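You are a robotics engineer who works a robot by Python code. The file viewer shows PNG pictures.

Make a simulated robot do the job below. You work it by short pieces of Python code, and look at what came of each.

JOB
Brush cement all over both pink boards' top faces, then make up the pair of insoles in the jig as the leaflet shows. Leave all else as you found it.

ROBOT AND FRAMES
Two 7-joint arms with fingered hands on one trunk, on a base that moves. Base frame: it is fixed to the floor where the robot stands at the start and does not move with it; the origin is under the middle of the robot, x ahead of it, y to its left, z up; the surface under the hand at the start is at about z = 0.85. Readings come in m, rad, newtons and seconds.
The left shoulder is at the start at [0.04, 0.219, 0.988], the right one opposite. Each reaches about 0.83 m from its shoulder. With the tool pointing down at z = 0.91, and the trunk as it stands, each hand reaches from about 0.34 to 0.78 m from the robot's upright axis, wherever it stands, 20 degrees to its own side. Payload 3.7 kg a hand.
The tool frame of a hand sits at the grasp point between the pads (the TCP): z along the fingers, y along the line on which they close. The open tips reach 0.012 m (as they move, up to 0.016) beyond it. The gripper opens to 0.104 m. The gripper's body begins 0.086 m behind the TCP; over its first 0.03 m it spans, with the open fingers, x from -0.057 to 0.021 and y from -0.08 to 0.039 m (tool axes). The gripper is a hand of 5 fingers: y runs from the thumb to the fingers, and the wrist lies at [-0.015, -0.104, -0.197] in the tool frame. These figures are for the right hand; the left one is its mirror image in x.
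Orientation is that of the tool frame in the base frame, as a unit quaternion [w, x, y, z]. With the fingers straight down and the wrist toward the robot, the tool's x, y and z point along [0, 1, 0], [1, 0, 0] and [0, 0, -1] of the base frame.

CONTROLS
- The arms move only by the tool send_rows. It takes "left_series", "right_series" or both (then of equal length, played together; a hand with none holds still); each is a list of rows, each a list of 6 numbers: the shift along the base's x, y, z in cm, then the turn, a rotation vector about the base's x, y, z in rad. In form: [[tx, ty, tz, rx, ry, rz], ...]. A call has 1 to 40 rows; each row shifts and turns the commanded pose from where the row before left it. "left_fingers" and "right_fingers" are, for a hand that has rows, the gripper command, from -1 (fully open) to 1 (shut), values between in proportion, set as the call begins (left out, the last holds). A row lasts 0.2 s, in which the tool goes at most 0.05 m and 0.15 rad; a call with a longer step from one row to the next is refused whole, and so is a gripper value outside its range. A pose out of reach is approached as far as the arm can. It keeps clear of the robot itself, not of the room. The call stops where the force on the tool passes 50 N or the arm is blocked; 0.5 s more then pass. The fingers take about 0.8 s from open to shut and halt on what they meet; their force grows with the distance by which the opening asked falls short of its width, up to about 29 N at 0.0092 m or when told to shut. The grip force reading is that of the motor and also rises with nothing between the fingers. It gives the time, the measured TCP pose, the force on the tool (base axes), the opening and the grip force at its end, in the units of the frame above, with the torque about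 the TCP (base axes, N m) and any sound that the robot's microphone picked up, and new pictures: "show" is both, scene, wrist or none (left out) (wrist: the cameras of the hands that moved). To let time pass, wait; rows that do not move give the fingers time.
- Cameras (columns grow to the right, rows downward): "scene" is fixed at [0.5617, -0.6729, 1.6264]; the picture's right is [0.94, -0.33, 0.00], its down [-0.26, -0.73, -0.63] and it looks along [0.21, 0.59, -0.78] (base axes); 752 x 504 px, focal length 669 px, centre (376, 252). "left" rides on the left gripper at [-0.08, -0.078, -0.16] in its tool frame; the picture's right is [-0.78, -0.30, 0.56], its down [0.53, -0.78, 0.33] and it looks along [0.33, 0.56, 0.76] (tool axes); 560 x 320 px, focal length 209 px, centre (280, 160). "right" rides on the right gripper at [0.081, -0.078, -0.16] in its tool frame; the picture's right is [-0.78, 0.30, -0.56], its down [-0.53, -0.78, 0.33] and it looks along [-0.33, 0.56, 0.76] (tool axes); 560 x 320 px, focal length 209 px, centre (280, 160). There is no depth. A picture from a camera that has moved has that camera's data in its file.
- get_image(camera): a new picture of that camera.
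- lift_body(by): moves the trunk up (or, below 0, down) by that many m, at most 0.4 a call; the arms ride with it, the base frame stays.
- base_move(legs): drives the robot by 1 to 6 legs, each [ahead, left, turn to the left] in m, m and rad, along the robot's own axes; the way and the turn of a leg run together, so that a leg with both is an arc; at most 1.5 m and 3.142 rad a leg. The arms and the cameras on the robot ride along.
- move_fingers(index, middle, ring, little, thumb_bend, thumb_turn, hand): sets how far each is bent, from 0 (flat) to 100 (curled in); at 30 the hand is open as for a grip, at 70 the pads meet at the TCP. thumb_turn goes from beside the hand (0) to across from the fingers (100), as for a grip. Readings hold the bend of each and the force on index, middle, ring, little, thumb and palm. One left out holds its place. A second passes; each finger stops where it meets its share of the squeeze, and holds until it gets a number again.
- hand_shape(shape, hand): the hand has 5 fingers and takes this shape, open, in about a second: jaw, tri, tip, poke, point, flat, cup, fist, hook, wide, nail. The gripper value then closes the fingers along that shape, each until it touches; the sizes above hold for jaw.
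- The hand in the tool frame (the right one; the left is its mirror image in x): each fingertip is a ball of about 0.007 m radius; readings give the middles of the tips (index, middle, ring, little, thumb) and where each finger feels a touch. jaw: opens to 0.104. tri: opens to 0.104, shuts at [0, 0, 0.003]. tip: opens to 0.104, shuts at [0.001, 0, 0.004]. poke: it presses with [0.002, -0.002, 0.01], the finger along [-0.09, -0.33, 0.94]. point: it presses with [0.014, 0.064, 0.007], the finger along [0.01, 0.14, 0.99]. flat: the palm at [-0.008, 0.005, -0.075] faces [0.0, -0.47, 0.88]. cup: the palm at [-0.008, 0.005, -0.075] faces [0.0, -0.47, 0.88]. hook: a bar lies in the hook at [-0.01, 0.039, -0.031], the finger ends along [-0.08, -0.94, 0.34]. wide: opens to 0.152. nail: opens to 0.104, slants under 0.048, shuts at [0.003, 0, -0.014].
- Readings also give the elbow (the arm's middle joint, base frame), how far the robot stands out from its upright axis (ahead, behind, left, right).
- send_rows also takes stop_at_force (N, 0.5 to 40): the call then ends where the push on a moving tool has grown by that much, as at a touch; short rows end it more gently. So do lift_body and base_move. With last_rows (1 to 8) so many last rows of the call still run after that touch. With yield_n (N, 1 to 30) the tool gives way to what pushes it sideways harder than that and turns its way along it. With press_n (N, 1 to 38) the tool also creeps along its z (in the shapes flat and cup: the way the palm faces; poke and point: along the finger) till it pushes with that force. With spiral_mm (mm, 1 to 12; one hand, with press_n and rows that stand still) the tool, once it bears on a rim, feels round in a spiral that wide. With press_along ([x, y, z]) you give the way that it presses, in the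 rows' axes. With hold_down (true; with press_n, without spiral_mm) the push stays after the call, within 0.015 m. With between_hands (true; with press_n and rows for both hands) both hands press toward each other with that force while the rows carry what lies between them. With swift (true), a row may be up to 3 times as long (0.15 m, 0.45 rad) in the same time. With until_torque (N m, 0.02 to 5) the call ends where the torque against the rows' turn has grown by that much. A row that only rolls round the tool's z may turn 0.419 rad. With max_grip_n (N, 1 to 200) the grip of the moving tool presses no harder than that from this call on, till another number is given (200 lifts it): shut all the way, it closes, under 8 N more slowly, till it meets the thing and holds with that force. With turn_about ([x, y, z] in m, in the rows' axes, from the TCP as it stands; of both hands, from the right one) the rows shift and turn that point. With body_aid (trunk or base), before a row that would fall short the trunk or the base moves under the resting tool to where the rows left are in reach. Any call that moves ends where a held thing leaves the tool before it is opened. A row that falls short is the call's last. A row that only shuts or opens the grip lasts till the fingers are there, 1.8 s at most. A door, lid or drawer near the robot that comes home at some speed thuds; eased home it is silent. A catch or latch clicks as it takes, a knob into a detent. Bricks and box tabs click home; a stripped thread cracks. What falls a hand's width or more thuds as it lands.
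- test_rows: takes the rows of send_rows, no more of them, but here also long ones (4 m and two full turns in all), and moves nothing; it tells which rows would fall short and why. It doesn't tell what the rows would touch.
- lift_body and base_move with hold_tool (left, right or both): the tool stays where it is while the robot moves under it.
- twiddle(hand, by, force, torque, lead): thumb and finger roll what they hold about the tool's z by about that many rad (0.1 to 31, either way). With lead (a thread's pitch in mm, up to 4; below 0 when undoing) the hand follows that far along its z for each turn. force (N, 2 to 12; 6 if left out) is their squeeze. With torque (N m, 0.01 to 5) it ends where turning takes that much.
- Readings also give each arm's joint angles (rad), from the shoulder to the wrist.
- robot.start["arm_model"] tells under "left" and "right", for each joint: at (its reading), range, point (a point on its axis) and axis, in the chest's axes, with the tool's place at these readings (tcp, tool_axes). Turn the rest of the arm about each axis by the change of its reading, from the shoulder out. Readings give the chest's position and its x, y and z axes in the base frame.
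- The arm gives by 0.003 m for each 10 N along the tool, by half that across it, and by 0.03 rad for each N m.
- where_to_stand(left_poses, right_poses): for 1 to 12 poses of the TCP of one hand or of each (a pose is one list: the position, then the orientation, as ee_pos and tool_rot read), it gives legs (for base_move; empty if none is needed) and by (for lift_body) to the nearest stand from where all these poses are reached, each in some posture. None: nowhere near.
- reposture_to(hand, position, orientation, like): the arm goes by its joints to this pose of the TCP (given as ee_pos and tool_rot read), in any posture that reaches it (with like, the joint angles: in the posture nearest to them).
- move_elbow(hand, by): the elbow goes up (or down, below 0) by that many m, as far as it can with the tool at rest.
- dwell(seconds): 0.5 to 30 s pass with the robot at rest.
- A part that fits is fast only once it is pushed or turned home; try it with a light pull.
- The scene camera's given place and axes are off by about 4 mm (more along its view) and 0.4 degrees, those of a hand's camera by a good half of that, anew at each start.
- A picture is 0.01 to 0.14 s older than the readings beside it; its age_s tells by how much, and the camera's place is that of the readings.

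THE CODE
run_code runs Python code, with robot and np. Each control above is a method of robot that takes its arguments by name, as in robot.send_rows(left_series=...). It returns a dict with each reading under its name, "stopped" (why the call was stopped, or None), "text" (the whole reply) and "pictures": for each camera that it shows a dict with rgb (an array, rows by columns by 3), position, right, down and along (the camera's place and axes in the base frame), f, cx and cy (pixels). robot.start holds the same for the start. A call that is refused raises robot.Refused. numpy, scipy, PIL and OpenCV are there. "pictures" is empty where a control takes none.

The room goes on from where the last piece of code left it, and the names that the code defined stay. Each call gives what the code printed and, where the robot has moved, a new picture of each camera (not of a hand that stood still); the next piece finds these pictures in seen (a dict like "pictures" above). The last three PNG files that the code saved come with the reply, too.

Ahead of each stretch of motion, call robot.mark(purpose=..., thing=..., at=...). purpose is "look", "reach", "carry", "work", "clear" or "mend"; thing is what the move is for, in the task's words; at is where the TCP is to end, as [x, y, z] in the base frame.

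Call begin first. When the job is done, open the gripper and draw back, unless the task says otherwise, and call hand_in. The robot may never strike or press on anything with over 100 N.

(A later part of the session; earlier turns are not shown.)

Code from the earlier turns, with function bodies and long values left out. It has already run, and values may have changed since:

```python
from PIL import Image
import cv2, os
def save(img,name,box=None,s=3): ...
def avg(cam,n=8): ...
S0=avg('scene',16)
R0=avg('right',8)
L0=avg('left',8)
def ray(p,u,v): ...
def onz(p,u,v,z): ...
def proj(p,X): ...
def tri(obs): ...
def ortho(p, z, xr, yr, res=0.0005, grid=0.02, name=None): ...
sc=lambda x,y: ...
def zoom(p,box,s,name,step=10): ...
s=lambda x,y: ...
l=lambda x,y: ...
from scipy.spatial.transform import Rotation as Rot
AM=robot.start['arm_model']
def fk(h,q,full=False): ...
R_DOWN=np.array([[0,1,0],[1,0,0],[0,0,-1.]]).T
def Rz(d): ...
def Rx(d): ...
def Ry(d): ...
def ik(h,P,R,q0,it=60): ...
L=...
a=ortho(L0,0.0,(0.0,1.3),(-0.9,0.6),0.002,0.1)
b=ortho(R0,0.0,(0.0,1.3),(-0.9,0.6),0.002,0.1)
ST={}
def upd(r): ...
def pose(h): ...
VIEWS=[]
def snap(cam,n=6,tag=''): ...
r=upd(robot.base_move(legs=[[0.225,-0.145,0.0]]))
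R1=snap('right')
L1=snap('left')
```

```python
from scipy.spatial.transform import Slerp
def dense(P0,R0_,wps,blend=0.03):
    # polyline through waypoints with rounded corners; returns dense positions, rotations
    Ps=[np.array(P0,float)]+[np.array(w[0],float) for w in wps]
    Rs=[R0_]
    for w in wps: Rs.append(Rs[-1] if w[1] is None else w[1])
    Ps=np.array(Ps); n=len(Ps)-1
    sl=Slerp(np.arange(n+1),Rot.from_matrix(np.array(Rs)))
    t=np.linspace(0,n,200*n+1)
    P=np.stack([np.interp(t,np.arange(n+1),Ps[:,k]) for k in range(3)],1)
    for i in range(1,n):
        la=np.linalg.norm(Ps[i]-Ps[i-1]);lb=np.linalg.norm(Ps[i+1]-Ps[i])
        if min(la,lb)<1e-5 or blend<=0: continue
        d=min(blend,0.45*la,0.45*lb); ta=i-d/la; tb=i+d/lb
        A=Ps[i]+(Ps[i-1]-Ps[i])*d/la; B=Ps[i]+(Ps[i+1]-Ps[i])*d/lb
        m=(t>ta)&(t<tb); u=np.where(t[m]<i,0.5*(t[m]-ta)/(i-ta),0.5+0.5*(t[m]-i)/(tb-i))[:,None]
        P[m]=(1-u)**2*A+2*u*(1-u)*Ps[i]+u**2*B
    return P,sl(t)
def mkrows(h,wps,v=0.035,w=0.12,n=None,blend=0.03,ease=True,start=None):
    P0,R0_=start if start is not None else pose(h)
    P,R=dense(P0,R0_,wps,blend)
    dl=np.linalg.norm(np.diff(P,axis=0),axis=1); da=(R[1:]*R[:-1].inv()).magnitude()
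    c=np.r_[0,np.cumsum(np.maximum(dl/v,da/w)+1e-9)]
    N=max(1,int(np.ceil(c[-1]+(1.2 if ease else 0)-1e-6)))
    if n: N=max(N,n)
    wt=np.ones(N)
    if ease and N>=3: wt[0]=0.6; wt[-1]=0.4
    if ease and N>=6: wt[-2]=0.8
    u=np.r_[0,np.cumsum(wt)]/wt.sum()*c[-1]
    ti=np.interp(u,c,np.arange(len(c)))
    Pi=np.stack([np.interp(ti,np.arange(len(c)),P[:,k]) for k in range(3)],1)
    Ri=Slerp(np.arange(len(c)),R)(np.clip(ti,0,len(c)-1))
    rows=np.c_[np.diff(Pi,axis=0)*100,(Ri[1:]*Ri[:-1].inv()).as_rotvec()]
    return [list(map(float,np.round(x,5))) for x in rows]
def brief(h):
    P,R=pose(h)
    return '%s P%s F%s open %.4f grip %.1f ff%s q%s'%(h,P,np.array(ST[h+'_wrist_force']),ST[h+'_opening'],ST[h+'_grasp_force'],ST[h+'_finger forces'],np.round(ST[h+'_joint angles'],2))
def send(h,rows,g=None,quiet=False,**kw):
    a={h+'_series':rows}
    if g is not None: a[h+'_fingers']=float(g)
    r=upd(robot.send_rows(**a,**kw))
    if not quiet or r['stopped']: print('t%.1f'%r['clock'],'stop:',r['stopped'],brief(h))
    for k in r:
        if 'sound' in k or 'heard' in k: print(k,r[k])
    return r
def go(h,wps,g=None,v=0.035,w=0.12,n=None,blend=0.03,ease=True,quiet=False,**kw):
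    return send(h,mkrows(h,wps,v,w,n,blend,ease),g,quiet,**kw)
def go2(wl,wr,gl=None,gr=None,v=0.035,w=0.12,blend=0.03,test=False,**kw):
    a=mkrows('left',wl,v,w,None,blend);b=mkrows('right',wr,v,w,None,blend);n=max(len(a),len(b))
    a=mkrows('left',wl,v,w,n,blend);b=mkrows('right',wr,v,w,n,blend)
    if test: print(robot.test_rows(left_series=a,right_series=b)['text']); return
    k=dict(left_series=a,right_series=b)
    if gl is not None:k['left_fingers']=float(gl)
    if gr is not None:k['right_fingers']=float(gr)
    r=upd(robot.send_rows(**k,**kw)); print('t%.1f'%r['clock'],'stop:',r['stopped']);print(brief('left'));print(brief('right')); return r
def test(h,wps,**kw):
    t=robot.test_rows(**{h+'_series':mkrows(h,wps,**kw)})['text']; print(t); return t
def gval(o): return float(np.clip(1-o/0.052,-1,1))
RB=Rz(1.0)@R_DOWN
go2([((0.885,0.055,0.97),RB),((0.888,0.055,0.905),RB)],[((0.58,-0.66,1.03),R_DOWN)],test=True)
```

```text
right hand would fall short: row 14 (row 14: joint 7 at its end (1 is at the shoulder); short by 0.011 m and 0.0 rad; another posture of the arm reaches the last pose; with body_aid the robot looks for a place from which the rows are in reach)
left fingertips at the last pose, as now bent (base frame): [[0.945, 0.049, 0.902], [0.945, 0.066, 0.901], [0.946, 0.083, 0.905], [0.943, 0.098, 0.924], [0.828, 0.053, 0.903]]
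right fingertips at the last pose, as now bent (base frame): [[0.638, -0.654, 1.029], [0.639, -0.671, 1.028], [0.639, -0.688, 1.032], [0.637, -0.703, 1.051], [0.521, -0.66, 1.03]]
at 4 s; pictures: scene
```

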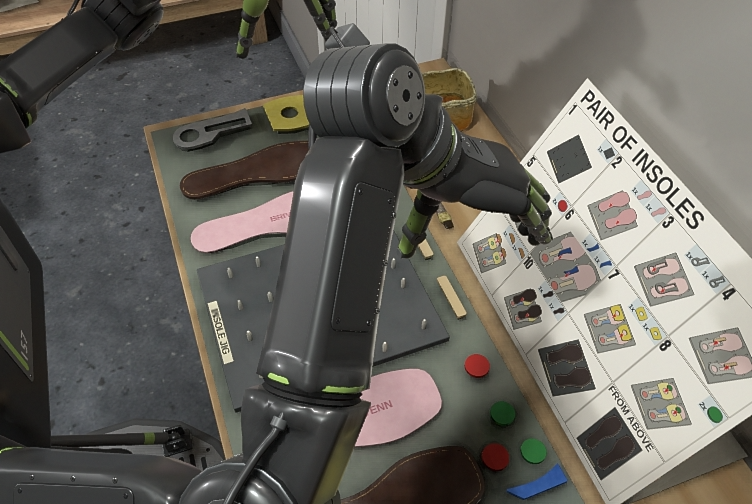

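```python
def chest():
    return np.array(ST['chest position']),np.array(ST['chest axes']).T
def ikw(h,P,R,q0=None,**k):
    c,A=chest()
    q,e,mg,el=ik(h,A.T@(np.array(P)-c),A.T@R,ST[h+'_joint angles'] if q0 is None else q0,**k)
    return q,e,mg,A@el+c
Lr=[('park',(0.58,-0.66,1.03),0),('park2',(0.6,-0.62,1.03),-30),('park3',(0.6,-0.6,1.03),45),('park4',(0.62,-0.58,1.0),90),('pink',(0.62,-0.325,0.868),90),('pinkJ',(0.64,-0.2,0.875),90),('grey',(0.63,-0.56,0.868),90),
   ('shank',(0.84,-0.2,0.868),0),('blue',(0.825,-0.475,0.868),90),('yel',(0.74,-0.55,0.868),0),('yelJ',(0.715,-0.2,0.88),0),('cork',(0.83,-0.55,0.868),0),('red',(0.83,-0.31,0.868),45),('redJ',(0.565,-0.09,0.88),90),('redJ2',(0.565,-0.09,0.88),45),('redJ2',(0.565,-0.2,0.88),45)]
qa=np.array(ST['right_joint angles']); qb=qa.copy(); qb[4]+=np.pi; qb[5]*=-1; qb[6]+=np.pi
for n,p,y in Lr:
    o=''
    for q0 in (qa,qb):
        q,e,mg,el=ikw('right',p,Rz(y)@R_DOWN,q0); o+=' | e%.3f mg%.2f %s'%(e,mg,np.round(q,2))
    print('%-6s %3d'%(n,y),o)
print()
for n,p,y in L:
    q,e,mg,el=ikw('left',p,Rz(-y)@R_DOWN); print('%-6s %3d'%(n,-y),'e%.3f mg%.2f %s'%(e,mg,np.round(q,2)))
print()
def RBR(yaw,a): return Rz(yaw)@Rx(a)@R_DOWN
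for yaw in(-45,-60,-90,-110,-130):
  for a in (45,60):
    o=''
    for tip in [(0.978,0.17,0.87),(0.978,0.17,0.95),(0.52,0.025,0.868),(0.76,0.025,0.868),(0.525,-0.325,0.868),(0.77,-0.36,0.868)]:
        R=RBR(yaw,a); P=np.array(tip)+0.135*R[:,0]
        q0=ikw('left',P,RBR(yaw/2,a/2),it=25)[0]
        q,e,mg,el=ikw('left',P,R,q0); w=P+R@[0.015,-0.104,-0.197]
        o+=' | e%.3f mg%.2f q7 %.1f wx%.2f'%(e,mg,q[6],w[0])
    print(yaw,a,o)
```

```text
park     0  | e0.016 mg0.00 [ 1.5   1.78 -1.01  1.83 -1.48  1.4  -3.  ] | e0.000 mg0.64 [ 1.4   1.8  -0.94  1.83  1.69 -1.37  0.08]
park2  -30  | e0.000 mg0.36 [ 1.49  1.62 -0.96  2.04 -1.84  1.65 -2.29] | e0.000 mg0.36 [ 1.5   1.62 -0.96  2.04  1.3  -1.65  0.85]
park3   45  | e0.226 mg0.00 [ 1.21  1.53 -0.68  1.6  -1.16  1.58 -3.  ] | e0.000 mg0.46 [ 1.35  1.58 -0.86  1.64  2.02 -1.55 -0.61]
park4   90  | e0.474 mg0.00 [ 1.36  0.91 -0.49  0.85 -1.37  2.01 -3.  ] | e0.000 mg0.15 [ 1.66  1.32 -1.28  1.34  2.18 -1.86 -1.33]
pink    90  | e0.252 mg0.00 [ 0.79  0.76 -0.52  1.91 -1.53  1.65 -3.  ] | e0.000 mg0.57 [ 1.1   1.03 -1.02  1.95  1.83 -1.3  -0.75]
pinkJ   90  | e0.183 mg0.00 [ 1.13  0.61 -1.    1.84 -1.56  1.37 -3.  ] | e0.000 mg0.65 [ 1.23  0.67 -1.15  1.86  1.66 -1.26 -0.47]
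grey    90  | e0.457 mg0.00 [ 0.81  0.94 -0.27  1.28 -1.51  1.96 -3.  ] | e0.000 mg0.42 [ 1.1   1.32 -1.01  1.44  2.09 -1.58 -1.46]
shank    0  | e0.000 mg0.74 [ 1.59  0.35 -1.65  1.38 -2.12  1.2  -1.98] | e0.000 mg0.68 [ 1.45  0.35 -1.42  1.38  0.88 -1.33  1.07]
blue    90  | e0.550 mg0.00 [ 1.45  0.48 -0.92  0.33 -1.51  1.71 -3.  ] | e0.003 mg0.05 [ 1.53  0.39 -1.1   0.09  1.74 -1.75 -1.83]
yel      0  | e0.000 mg0.36 [ 1.29  1.31 -1.28  1.75 -1.93  1.02 -2.64] | e0.000 mg0.76 [ 1.18  1.3  -1.14  1.75  1.19 -1.06  0.49]
yelJ     0  | e0.000 mg0.57 [ 1.68  0.5  -1.7   1.94 -2.16  1.4  -1.62] | e0.000 mg0.53 [ 1.59  0.51 -1.59  1.94  0.94 -1.47  1.47]
cork     0  | e0.000 mg0.21 [ 1.46  1.05 -1.44  1.34 -1.85  0.98 -2.79] | e0.000 mg0.93 [ 1.27  1.02 -1.15  1.34  1.19 -1.08  0.31]
red     45  | e0.097 mg0.00 [ 1.45  0.68 -1.41  1.33 -1.57  1.   -3.  ] | e0.000 mg0.88 [ 1.29  0.65 -1.14  1.33  1.41 -1.13 -0.19]
redJ    90  | e0.045 mg0.00 [ 1.53  0.45 -1.53  2.01 -1.59  0.96 -3.  ] | e0.000 mg0.50 [ 1.29  0.42 -1.27  2.02  1.43 -1.2  -0.03]
redJ2   45  | e0.000 mg0.28 [ 1.58  0.37 -1.58  2.23 -2.16  1.27 -1.97] | e0.000 mg0.29 [ 1.48  0.36 -1.49  2.23  0.96 -1.35  1.12]
redJ2   45  | e0.000 mg0.09 [ 1.43  0.79 -1.43  2.43 -2.1   1.25 -2.24] | e0.000 mg0.09 [ 1.33  0.77 -1.32  2.43  1.04 -1.32  0.86]

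brush    0 e0.000 mg0.75 [ 1.24  0.52 -1.03  1.23  0.81 -1.26  0.59]
pink   -90 e0.000 mg0.57 [ 0.97  0.95 -0.85  1.95  1.76 -1.4  -0.71]
pinkJ  -90 e0.000 mg0.65 [ 1.13  0.64 -1.02  1.86  1.6  -1.35 -0.47]
grey   -90 e0.000 mg0.38 [ 0.86  1.31 -0.71  1.5   2.03 -1.62 -1.4 ]
shank    0 e0.000 mg0.60 [ 1.33  0.34 -1.24  1.4   0.77 -1.41  0.99]
blue   -90 e0.000 mg0.28 [ 1.43  0.56 -1.06  0.47  1.77 -1.73 -1.64]
yel      0 e0.000 mg0.70 [ 0.83  1.28 -0.72  1.81  1.13 -1.16  0.46]
yelJ     0 e0.000 mg0.48 [ 1.5   0.51 -1.49  1.94  0.89 -1.53  1.42]
cork     0 e0.000 mg0.66 [ 1.19  0.74 -1.04  1.6   0.86 -1.35  0.74]
redJ     0 e0.000 mg0.07 [ 1.86  0.45 -1.83  2.45  1.05 -1.56  2.03]
redJ2  -45 e0.000 mg0.08 [ 1.2   0.75 -1.18  2.43  1.02 -1.41  0.79]

-45 45  | e0.033 mg0.05 q7 -1.4 wx0.88 | e0.043 mg0.00 q7 -1.4 wx0.88 | e0.106 mg0.00 q7 0.4 wx0.42 | e0.000 mg0.67 q7 -0.1 wx0.66 | e0.000 mg0.15 q7 1.1 wx0.43 | e0.000 mg0.10 q7 0.3 wx0.67
-45 60  | e1.534 mg0.00 q7 -3.0 wx0.84 | e0.000 mg0.61 q7 -1.0 wx0.84 | e0.174 mg0.00 q7 0.7 wx0.38 | e0.000 mg0.49 q7 0.1 wx0.62 | e0.026 mg0.00 q7 1.1 wx0.38 | e0.008 mg0.00 q7 0.3 wx0.63
-60 45  | e0.053 mg0.06 q7 -1.8 wx0.90 | e0.060 mg0.37 q7 -1.5 wx0.90 | e0.081 mg0.00 q7 0.1 wx0.44 | e0.000 mg0.75 q7 -0.4 wx0.68 | e0.000 mg0.25 q7 0.9 wx0.44 | e0.000 mg0.17 q7 0.1 wx0.69
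-60 60  | e1.342 mg0.00 q7 -3.0 wx0.84 | e1.317 mg0.00 q7 -3.0 wx0.84 | e0.211 mg0.00 q7 0.2 wx0.39 | e0.000 mg0.51 q7 -0.2 wx0.63 | e0.000 mg0.06 q7 0.9 wx0.39 | e0.000 mg0.12 q7 0.2 wx0.64
-90 45  | e0.102 mg0.05 q7 -2.3 wx0.94 | e0.111 mg0.02 q7 -2.2 wx0.94 | e0.000 mg0.02 q7 -0.6 wx0.49 | e0.000 mg0.99 q7 -1.2 wx0.73 | e0.000 mg0.42 q7 0.3 wx0.49 | e0.939 mg0.00 q7 -3.0 wx0.74
-90 60  | e0.047 mg0.34 q7 -2.3 wx0.88 | e0.056 mg0.30 q7 -2.2 wx0.88 | e0.116 mg0.00 q7 -0.5 wx0.42 | e0.000 mg0.69 q7 -1.1 wx0.66 | e0.000 mg0.33 q7 0.5 wx0.43 | e0.000 mg0.30 q7 -0.2 wx0.67
-110 45  | e0.132 mg0.03 q7 -2.5 wx0.98 | e0.140 mg0.01 q7 -2.4 wx0.98 | e0.000 mg0.16 q7 -1.2 wx0.52 | e0.000 mg0.81 q7 -1.7 wx0.76 | e0.000 mg0.47 q7 -0.1 wx0.53 | e0.992 mg0.00 q7 -3.0 wx0.77
-110 60  | e0.080 mg0.07 q7 -2.7 wx0.92 | e0.093 mg0.02 q7 -2.6 wx0.92 | e0.015 mg0.00 q7 -1.4 wx0.47 | e0.000 mg0.90 q7 -1.8 wx0.71 | e0.000 mg0.41 q7 0.2 wx0.47 | e0.000 mg0.33 q7 -1.1 wx0.72
-130 45  | e0.140 mg0.09 q7 -2.6 wx1.02 | e0.165 mg0.01 q7 -2.6 wx1.02 | e0.000 mg0.29 q7 -1.5 wx0.56 | e0.000 mg0.56 q7 -2.0 wx0.80 | e0.000 mg0.45 q7 -0.8 wx0.57 | e0.068 mg0.06 q7 -2.0 wx0.81
-130 60  | e0.129 mg0.00 q7 -2.8 wx0.97 | e0.134 mg0.00 q7 -2.7 wx0.97 | e0.000 mg0.15 q7 -2.0 wx0.51 | e0.000 mg0.68 q7 -2.1 wx0.75 | e0.000 mg0.51 q7 -0.2 wx0.52 | e0.000 mg0.22 q7 -2.0 wx0.76
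at 4 s; pictures: none, as the robot has not moved
```

```python
def quat(R):
    q=Rot.from_matrix(R).as_quat(); return [float(q[3]),float(q[0]),float(q[1]),float(q[2])]
PARK_R=(np.array((0.58,-0.65,1.06)),Rz(15)@R_DOWN)
qg,e,mg,el=ikw('right',*PARK_R,qb); print(qg,e,mg,el)
c,A=chest()
for t in np.linspace(0,1,11):
    P,R,pts,_=fk('right',qa+(qg-qa)*t,True)
    print(round(t,1),A@P+c,'wrist',A@pts[5]+c,'z',R[:,2].round(2))
print('leaflet top',tri([(S0,*sc(550,32)),(R1,208,-30)])[0])
for n,o in dict(n1=[(S0,*sc(490,160)),(R1,203.5,4)],n5=[(S0,*sc(323,368)),(R1,173,64)]).items(): print(n,tri(o))
```

```text
[ 1.4125  1.7068 -0.8275  1.7059  1.8164 -1.5134 -0.1832] 2.5916396309275445e-16 0.4937028372985697 [ 0.2382 -0.6822  1.0957]
0.0 [ 0.7733 -0.3117  1.1468] wrist [ 0.669 -0.327  1.344] z [ 0. -0. -1.]
0.1 [ 0.7583 -0.2553  1.1661] wrist [ 0.6723 -0.3782  1.3319] z [-0.08  0.52 -0.85]
0.2 [ 0.7348 -0.2302  1.2365] wrist [ 0.6697 -0.4277  1.3188] z [-0.19  0.9  -0.4 ]
0.3 [ 0.7245 -0.2621  1.3329] wrist [ 0.6613 -0.4748  1.3054] z [-0.19  0.96  0.22]
0.4 [ 0.7363 -0.3531  1.4134] wrist [ 0.6474 -0.5189  1.2925] z [-0.03  0.65  0.76]
0.5 [ 0.7631 -0.4803  1.4408] wrist [ 0.6285 -0.5594  1.2808] z [0.25 0.12 0.96]
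0.6 [ 0.7866 -0.6054  1.4011] wrist [ 0.6051 -0.5957  1.2708] z [ 0.53 -0.41  0.75]
0.7 [ 0.7871 -0.6927  1.3088] wrist [ 0.5781 -0.6274  1.2632] z [ 0.68 -0.71  0.21]
0.8 [ 0.7521 -0.7232  1.198 ] wrist [ 0.5482 -0.6541  1.2582] z [ 0.62 -0.68 -0.4 ]
0.9 [ 0.6804 -0.7015  1.1066] wrist [ 0.5162 -0.6755  1.2561] z [ 0.37 -0.39 -0.85]
1.0 [ 0.58 -0.65  1.06] wrist [ 0.4831 -0.6916  1.2572] z [ 0.  0. -1.]
leaflet top [ 1.042  -0.1051  1.1121]
n1 (array([ 1.0205, -0.1203,  1.0796]), [array([-0.2,  0.5]), array([ 0. , -0.5])])
n5 (array([ 0.9726, -0.1191,  0.9946]), [array([-4.3,  5.4]), array([ 1.6, -5.3])])
at 4 s; pictures: none, as the robot has not moved
```

```python
robot.mark(purpose='clear',thing='right hand, out of the way of the brush and the scene camera',at=[0.58,-0.65,1.06])
try:
    r=upd(robot.reposture_to(hand='right',position=list(map(float,PARK_R[0])),orientation=quat(PARK_R[1]),like=list(map(float,qg))))
    print(r['stopped'],brief('right'))
    S2=snap('scene',16);R2=snap('right')
    robot.mark(purpose='reach',thing='brush',at=[0.888,0.055,0.861])
    go('left',[((0.885,0.055,0.97),RB),((0.888,0.055,0.905),RB)],g=gval(0.04))
    print(ST['left_fingertips'],ST['chest position'])
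    L2=snap('left')
    save(L2['rgb'],'a.png',None,3); save(R2['rgb'],'b.png',None,3)
except robot.Refused as e: print(e)
```

```text
None right P[ 0.5804 -0.6512  1.0602] F[-0.9 -0.2  0.5] open 0.1037 grip 0.1 ff[0.0, 0.1, 0.0, 0.1, 0.1, 0.0] q[ 1.36  1.72 -0.79  1.71  1.83 -1.5  -0.18]
t12.9 stop: None left P[0.8875 0.0572 0.9049] F[-0.4  0.2 -0.9] open 0.0394 grip 0.0 ff[0.0, 0.0, 0.0, 0.0, 0.1, 0.1] q[ 1.33  0.52 -1.04  1.24  0.86 -1.35  0.61]
[[-0.0063, 0.0264, 0.004], [0.011, 0.0269, 0.004], [0.0263, 0.028, 0.0001], [0.0436, 0.0293, -0.0117], [-0.0004, -0.0282, 0.0031]] [0.2233, -0.1482, 1.0784]
at 13 s; pictures: scene, right, left, a.png, b.png
```

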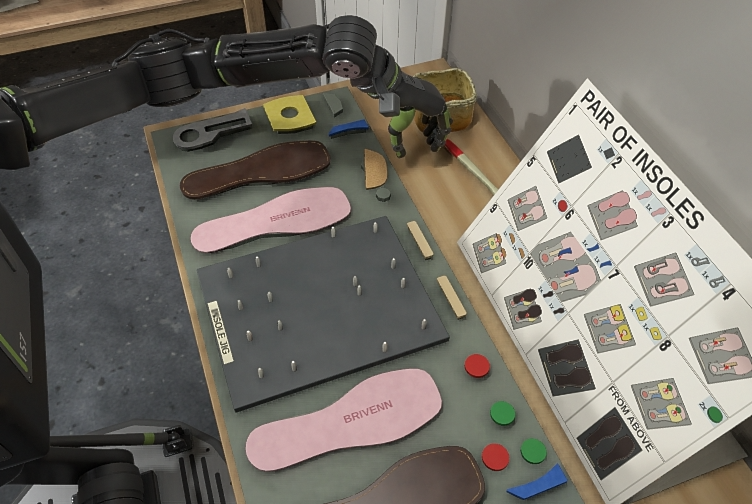

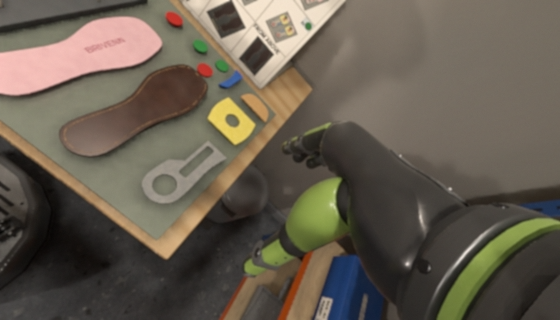

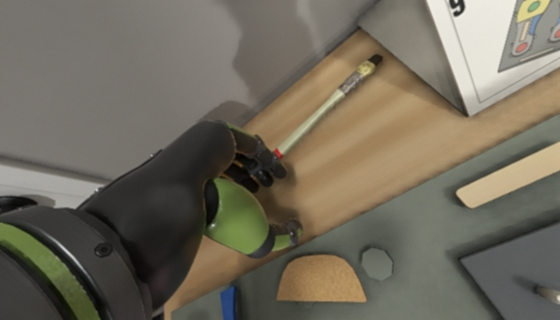

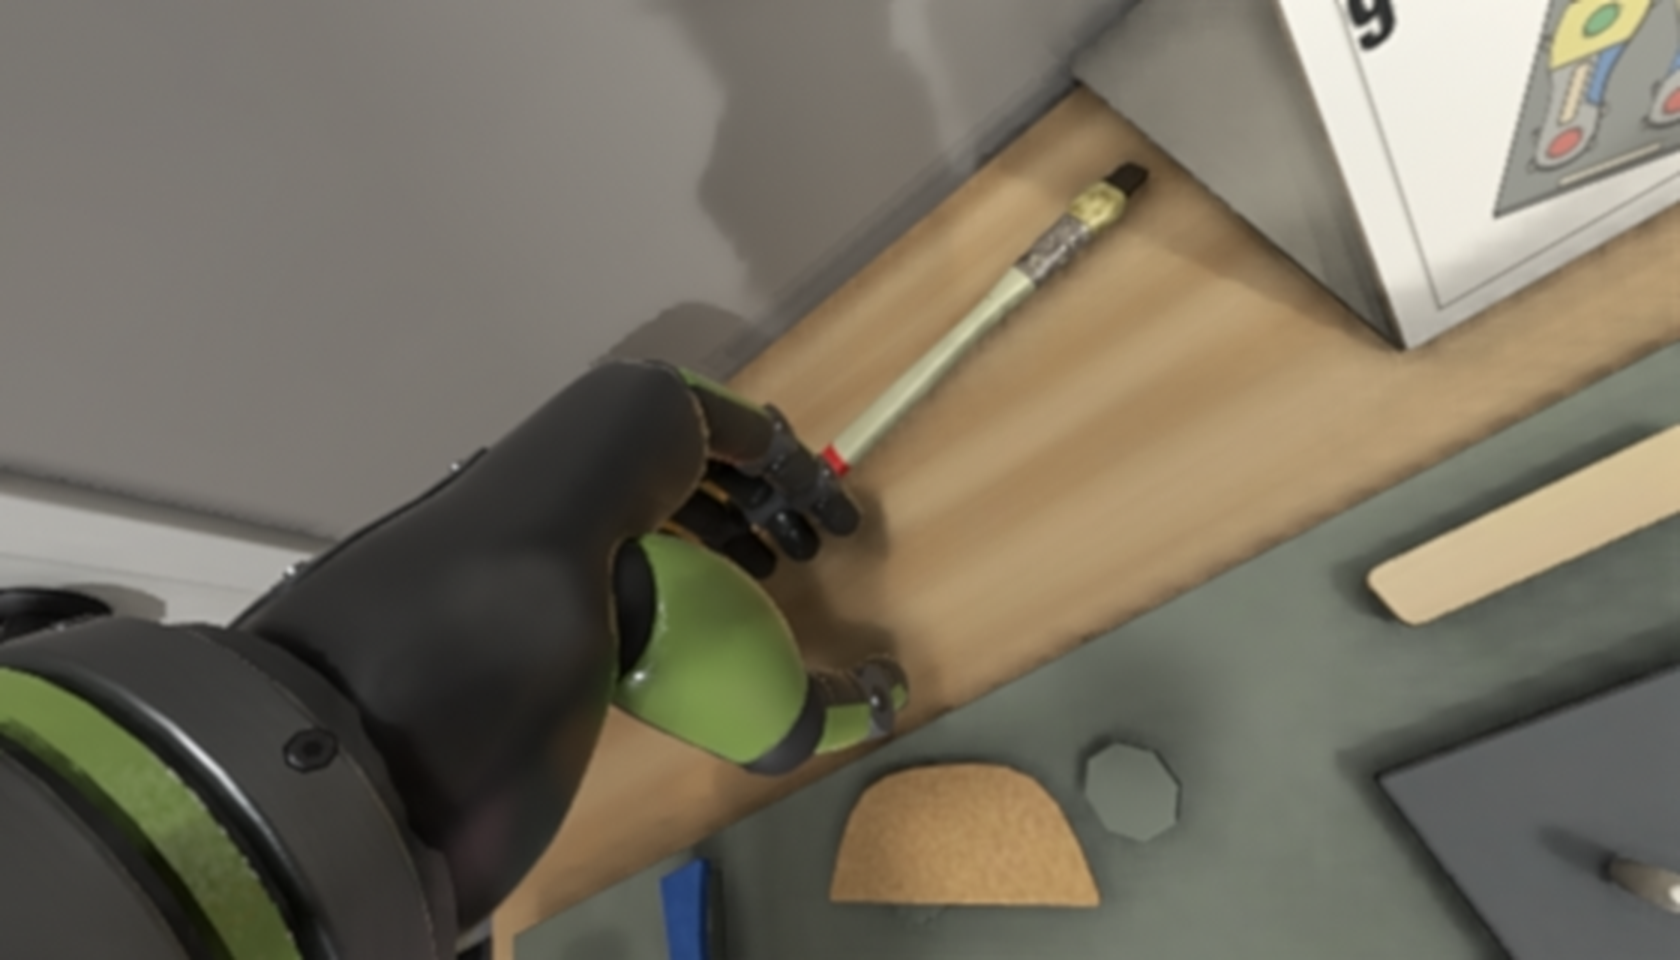

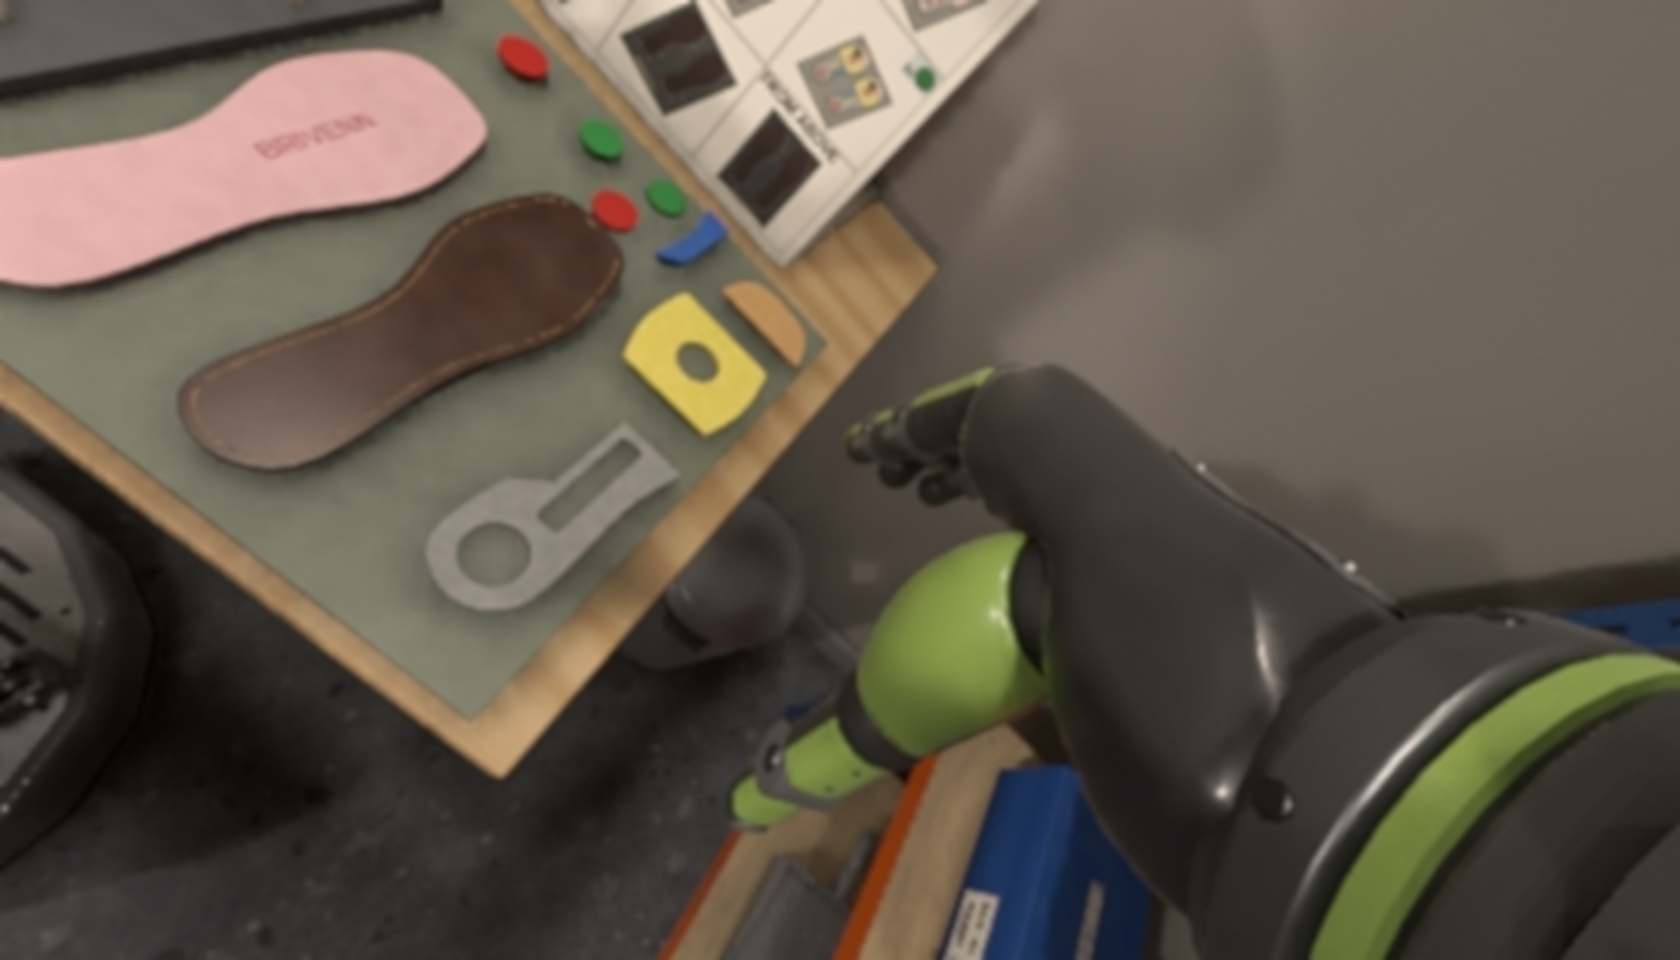

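```python
S3=snap('scene',8)
xr=(0.76,1.08);yr=(-0.16,0.26)
ims=[ortho(p,0.856,xr,yr,0.0008,0.04) for p in (S0,L1,R1,S2,S3,L2)]
Image.fromarray(np.vstack([np.hstack(ims[:3]),np.hstack(ims[3:])])).save('a.png')
print(r['text'])
```

```text
clock: 10.1
left_ee_pos: [0.7023, 0.0916, 1.1123]
left_tool_rot: [0.0, 0.706, 0.708, -0.001]
left_wrist_force: [0.4, 0.3, 0.3]
left_ft_torque: [-0.03, -0.02, -0.03]
left_opening: 0.1038
left_grasp_force: 0.1
left_shape: jaw
left_bend: [30.0, 30.0, 30.0, 30.0, 30.0, 97.0]
left_finger forces: [0.1, 0.0, 0.0, 0.0, 0.0, 0.0]
left_fingertips: [[-0.0057, 0.0583, 0.0028], [0.0108, 0.0585, 0.0044], [0.0282, 0.0601, -0.0011], [0.043, 0.0568, -0.0186], [-0.0003, -0.0596, 0.0019]]
left_joint angles: [1.559, 0.754, -0.71, 1.813, 1.171, -2.009, 0.764]
left_elbow: [0.5035, 0.2823, 1.0924]
right_ee_pos: [0.5804, -0.6512, 1.0602]
right_tool_rot: [0.001, 0.611, 0.792, 0.001]
right_wrist_force: [-0.9, -0.2, 0.5]
right_ft_torque: [-0.01, 0.02, 0.03]
right_opening: 0.1037
right_grasp_force: 0.1
right_shape: jaw
right_bend: [30.0, 30.0, 30.0, 30.0, 30.0, 97.0]
right_finger forces: [0.0, 0.1, 0.0, 0.1, 0.1, 0.0]
right_fingertips: [[0.0061, 0.0584, 0.0028], [-0.011, 0.0594, 0.0047], [-0.0283, 0.0596, -0.0001], [-0.0428, 0.0568, -0.0192], [0.0003, -0.0593, 0.0023]]
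right_joint angles: [1.361, 1.719, -0.791, 1.712, 1.826, -1.496, -0.182]
right_elbow: [0.2308, -0.6858, 1.0987]
trunk travel left (down, up): [-0.316, 0.156]
robot x, y, heading: [0.2237, -0.1481, 0.0]
stands out: [0.556, 0.391, 0.505, 0.602]
chest position: [0.2233, -0.1477, 1.0789]
chest axes: [[1.0, 0.0018, -0.0007], [-0.0018, 1.0, 0.0011], [0.0007, -0.0011, 1.0]]
at 13 s; pictures: a.png
```

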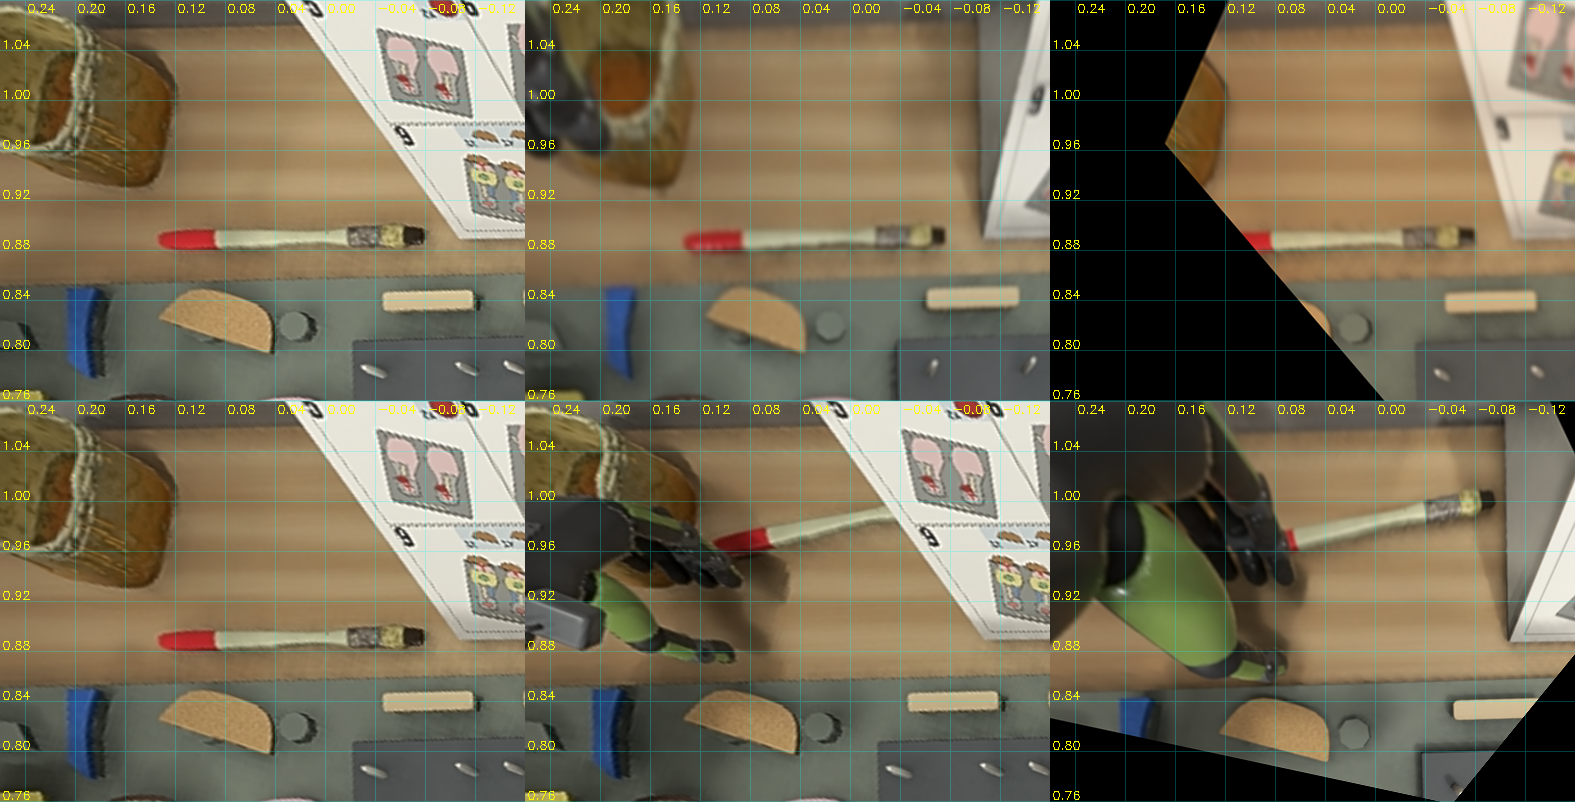

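```python
for n,o in dict(tip=[(L2,1142/3,168/3)],f=[(L2,1022/3,275/3)],red=[(L2,838/3,461/3)]).items(): print(n,onz(*o[0],0.856))
zoom(L2,(250,40,410,190),7,'a.png')
RB=Rz(11.5)@R_DOWN
test('left',[((0.965,0.04,0.905),RB),((0.977,0.042,0.861),RB)])
print(robot.where_to_stand(left_poses=[[0.977,0.042,0.861]+quat(RB),[0.977,0.042,0.92]+quat(RB)]))
print(ikw('left',(0.977,0.042,0.861),RB))
print('base',tri([(S2,205,440),(R2,50,208)]))
```

```text
tip [ 1.0012 -0.0953  0.856 ]
f [ 0.9928 -0.0391  0.856 ]
red [0.9675 0.0658 0.856 ]
every row is in reach
left fingertips at the last pose, as now bent (base frame): [[1.004, 0.042, 0.858], [1.0, 0.059, 0.858], [0.998, 0.074, 0.862], [0.997, 0.091, 0.874], [0.949, 0.037, 0.858]]
{'stopped': None, 'text': 'legs: [[0.075, 0.0, 0.0], [0.0, 0.0, -0.262]]\nby: 0.0', 'legs': [[0.075, 0.0, 0.0], [0.0, 0.0, -0.262]], 'by': 0.0, 'pictures': {}}
(array([ 1.5046, -0.0034, -1.0617,  0.132 ,  0.8277, -0.9602,  0.3909]), np.float64(0.0005240177886858549), np.float64(0.09710811250759066), array([0.5782, 0.0526, 1.0683]))
base (array([ 0.5318, -0.7016,  1.6588]), [array([ 428.2, -303.1]), array([-21. ,  24.7])])
at 13 s; pictures: scene, a.png
```

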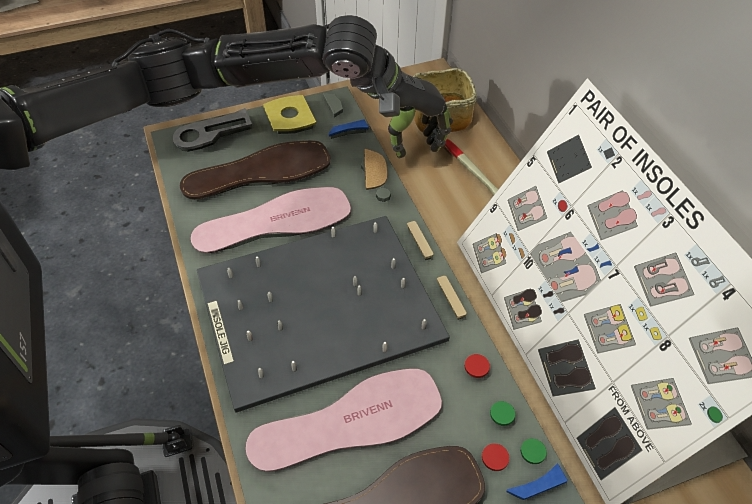

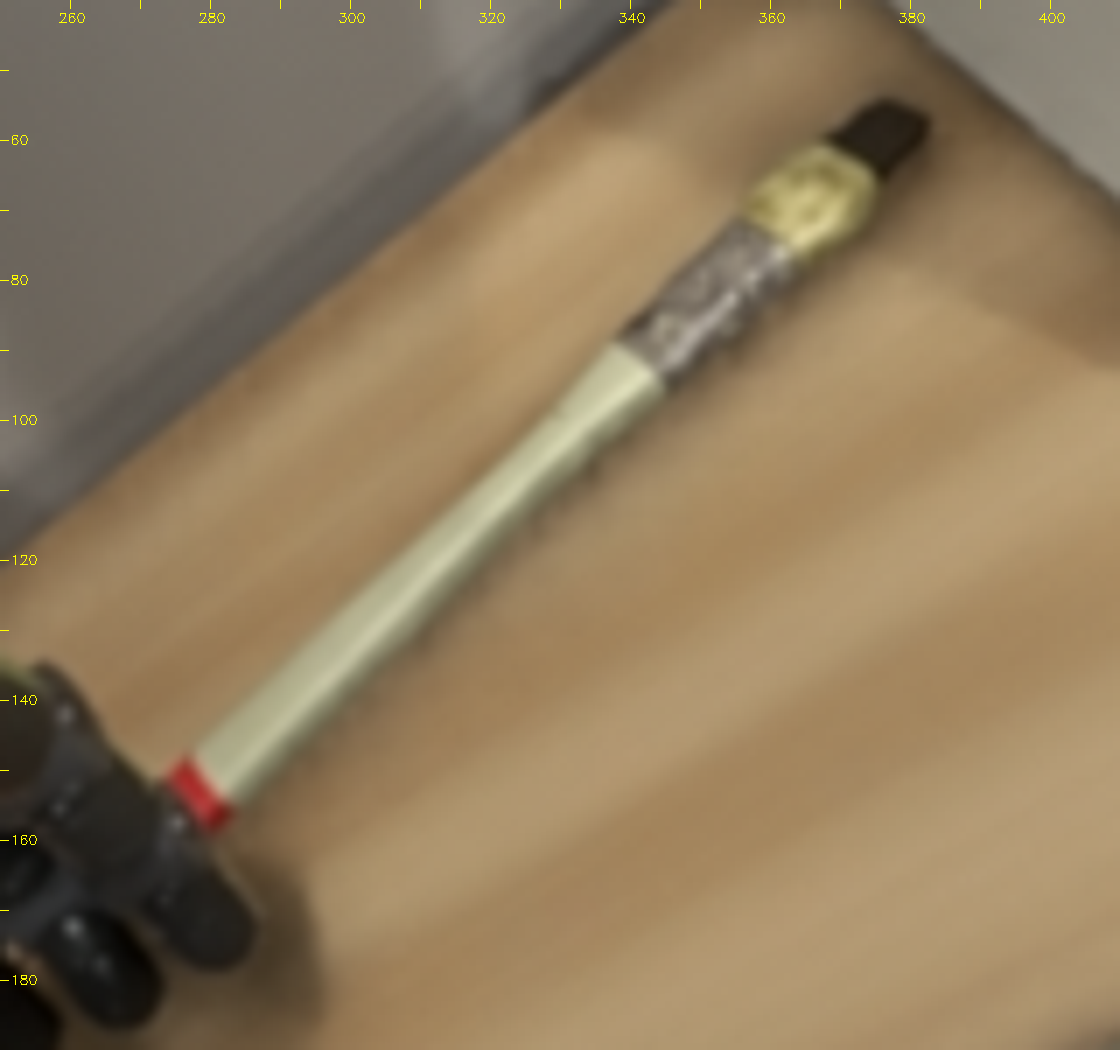

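```python
RB=Rz(13)@R_DOWN
robot.mark(purpose='reach',thing='brush',at=[0.974,0.038,0.861])
go('left',[((0.93,0.038,0.905),Rz(10)@R_DOWN),((0.9735,0.038,0.885),RB)],g=gval(0.036),v=0.025)
L3=snap('left');S3=snap('scene')
print(ST['chest position'])
def mark_pts(p,pts,box,s,name):
    im=zoom(p,box,s,None)
    for X in pts:
        u,v=proj(p,X); cv2.circle(im,(int((u-box[0])*s),int((v-box[1])*s)),4,(0,255,255),-1)
    if name: Image.fromarray(im).save(name)
    return im
def tips(h):
    P,R=pose(h); return P+np.array(ST[h+'_fingertips'])@R.T
mark_pts(L3,list(tips('left'))+[(0.974,0.038,0.856)],(200,20,440,260),5,'a.png')
Image.fromarray(np.hstack([ortho(p,0.855,(0.9,1.05),(-0.12,0.16),0.0004,0.02) for p in (L3,L2)])).save('b.png')
mark_pts(S3,tips('left'),(380,60,540,220),6,'c.png');
```

```text
t14.5 stop: None left P[0.9726 0.0366 0.887 ] F[-0.1  0.   0.1] open 0.0358 grip 0.0 ff[0.0, 0.0, 0.0, 0.0, 0.0, 0.0] q[ 1.48  0.11 -1.05  0.44  0.74 -1.12  0.55]
[0.2235, -0.1487, 1.0784]
at 14 s; pictures: scene, left, a.png, b.png, c.png
```

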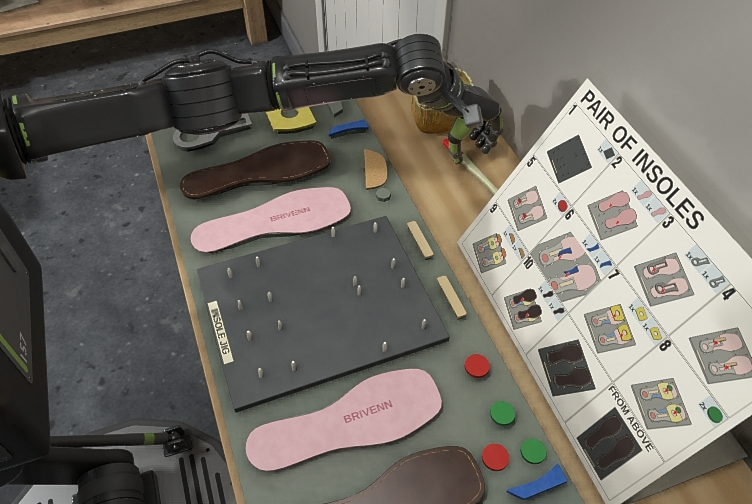

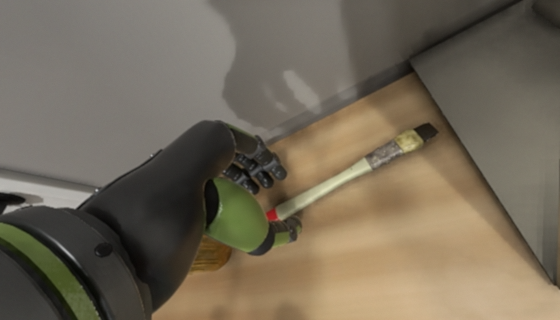

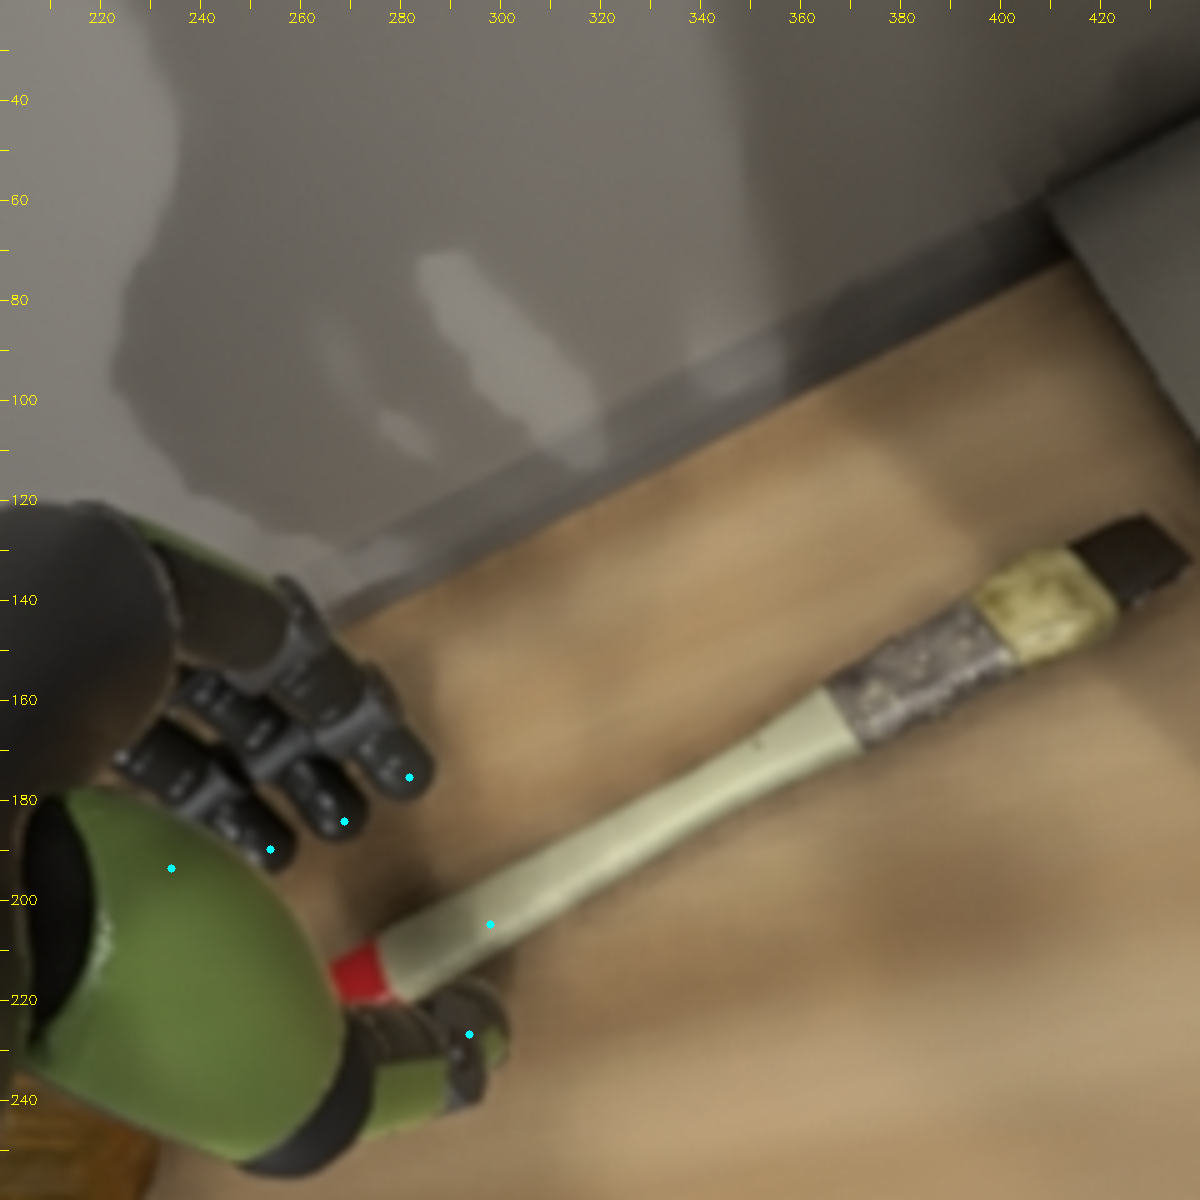

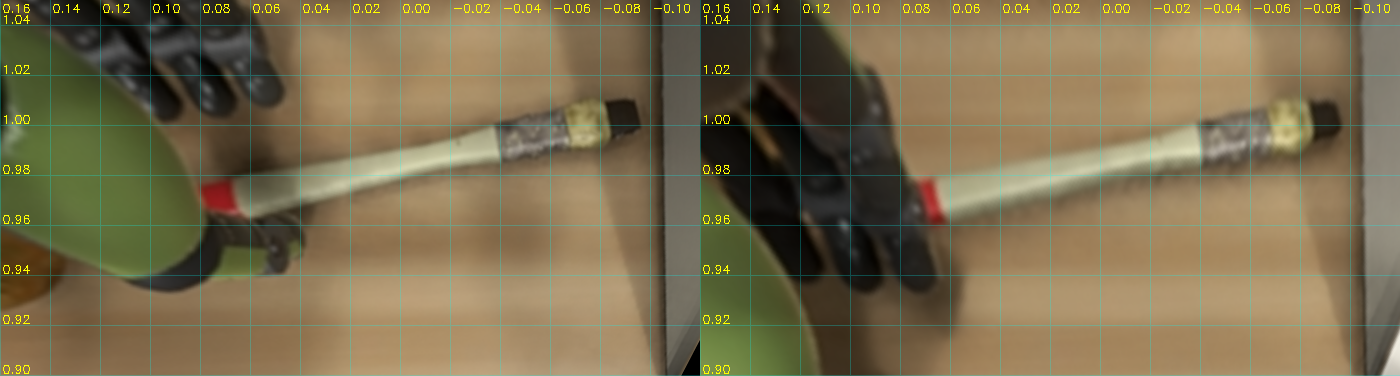

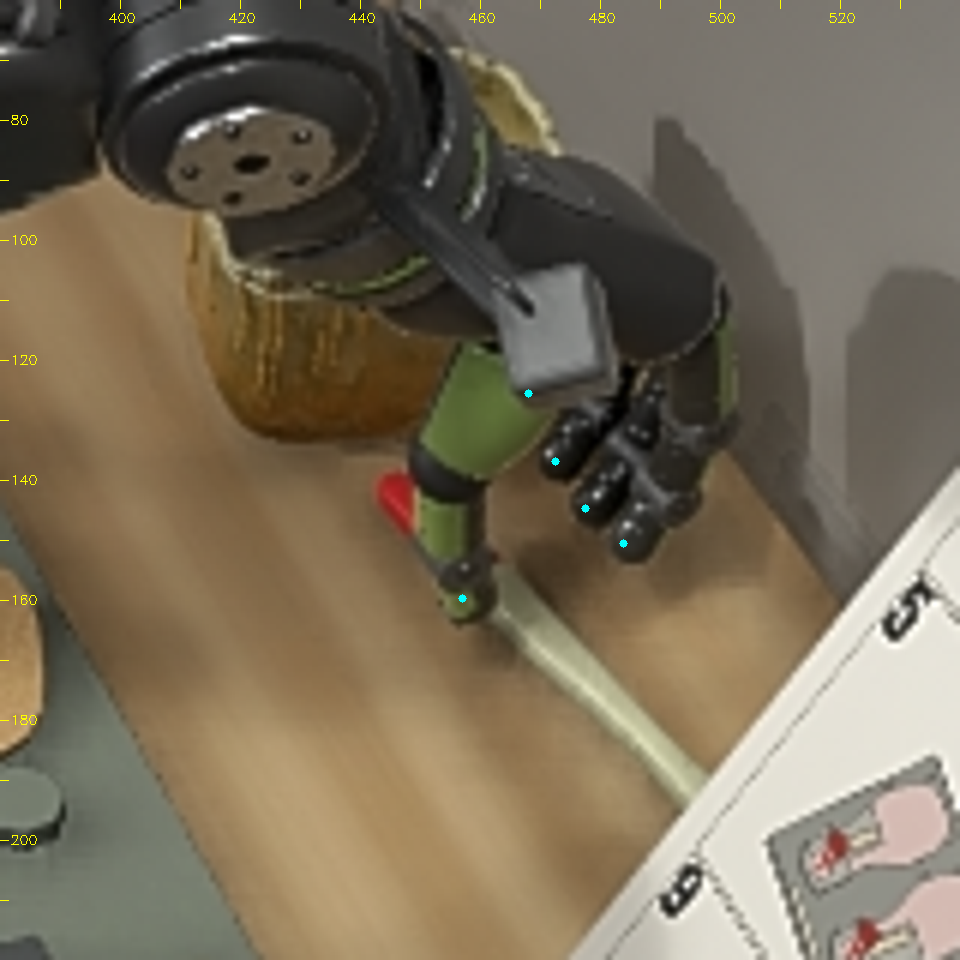

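```python
RB=Rz(12)@R_DOWN
r=go('left',[((0.976,0.038,0.868),RB),((0.976,0.038,0.855),RB)],v=0.008,stop_at_force=2.5,blend=0.004)
print(r['text'])
print(tips('left'))
```

```text
t16.3 stop: stopped in row 6 (left hand): the force on the tool changed by as much as was asked; the commanded pose now lies on the row's line, as far along as the tool got left P[0.976  0.0382 0.8627] F[ 0.6  0.6 -0.1] open 0.0367 grip 0.0 ff[0.0, 0.0, 0.1, 0.0, 0.3, 0.0] q[ 1.46  0.07 -1.04  0.34  0.74 -1.04  0.5 ]
clock: 16.3
left_ee_pos: [0.976, 0.0382, 0.8627]
left_tool_rot: [0.0, 0.63, 0.777, 0.003]
left_wrist_force: [0.6, 0.6, -0.1]
left_ft_torque: [0.01, 0.0, -0.01]
left_opening: 0.0367
left_grasp_force: 0.0
left_shape: jaw
left_bend: [56.0, 56.0, 56.0, 56.0, 56.0, 100.0]
left_finger forces: [0.0, 0.0, 0.1, 0.0, 0.3, 0.0]
left_fingertips: [[-0.0055, 0.025, 0.004], [0.0114, 0.0248, 0.0041], [0.0274, 0.0263, -0.0002], [0.0433, 0.0276, -0.0124], [0.0003, -0.0265, 0.0027]]
left_touch: [-, -, -, -, [-0.0038, -0.0289, 0.0121]]
left_joint angles: [1.459, 0.073, -1.037, 0.339, 0.745, -1.042, 0.496]
left_elbow: [0.5746, 0.0818, 1.0522]
right_ee_pos: [0.5808, -0.6512, 1.06]
right_tool_rot: [0.0, 0.611, 0.792, 0.001]
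right_wrist_force: [0.2, 0.1, 0.0]
right_ft_torque: [0.05, -0.02, 0.02]
right_opening: 0.1037
right_grasp_force: 0.0
right_shape: jaw
right_bend: [30.0, 30.0, 30.0, 30.0, 30.0, 97.0]
right_finger forces: [0.1, 0.1, 0.0, 0.1, 0.0, 0.1]
right_fingertips: [[0.0061, 0.0584, 0.0028], [-0.011, 0.0594, 0.0047], [-0.0283, 0.0596, -0.0001], [-0.0428, 0.0568, -0.0192], [0.0003, -0.0593, 0.0023]]
right_joint angles: [1.365, 1.716, -0.784, 1.712, 1.824, -1.504, -0.176]
right_elbow: [0.2389, -0.6838, 1.1004]
left joints allow a turn about the tool's z of: [0.349, 0.0]
trunk travel left (down, up): [-0.316, 0.156]
robot x, y, heading: [0.2237, -0.1481, 0.0]
stands out: [0.815, 0.391, 0.295, 0.602]
chest position: [0.2239, -0.1474, 1.0783]
chest axes: [[1.0, 0.0018, -0.0017], [-0.0018, 1.0, 0.0019], [0.0017, -0.0019, 1.0]]
stopped in row 6 (left hand): the force on the tool changed by as much as was asked; the commanded pose now lies on the row's line, as far along as the tool got
[[1.0016 0.038  0.8588]
 [0.9979 0.0545 0.8588]
 [0.9961 0.0704 0.8631]
 [0.994  0.0862 0.8754]
 [0.95   0.033  0.8599]]
at 16 s; pictures: scene, left
```

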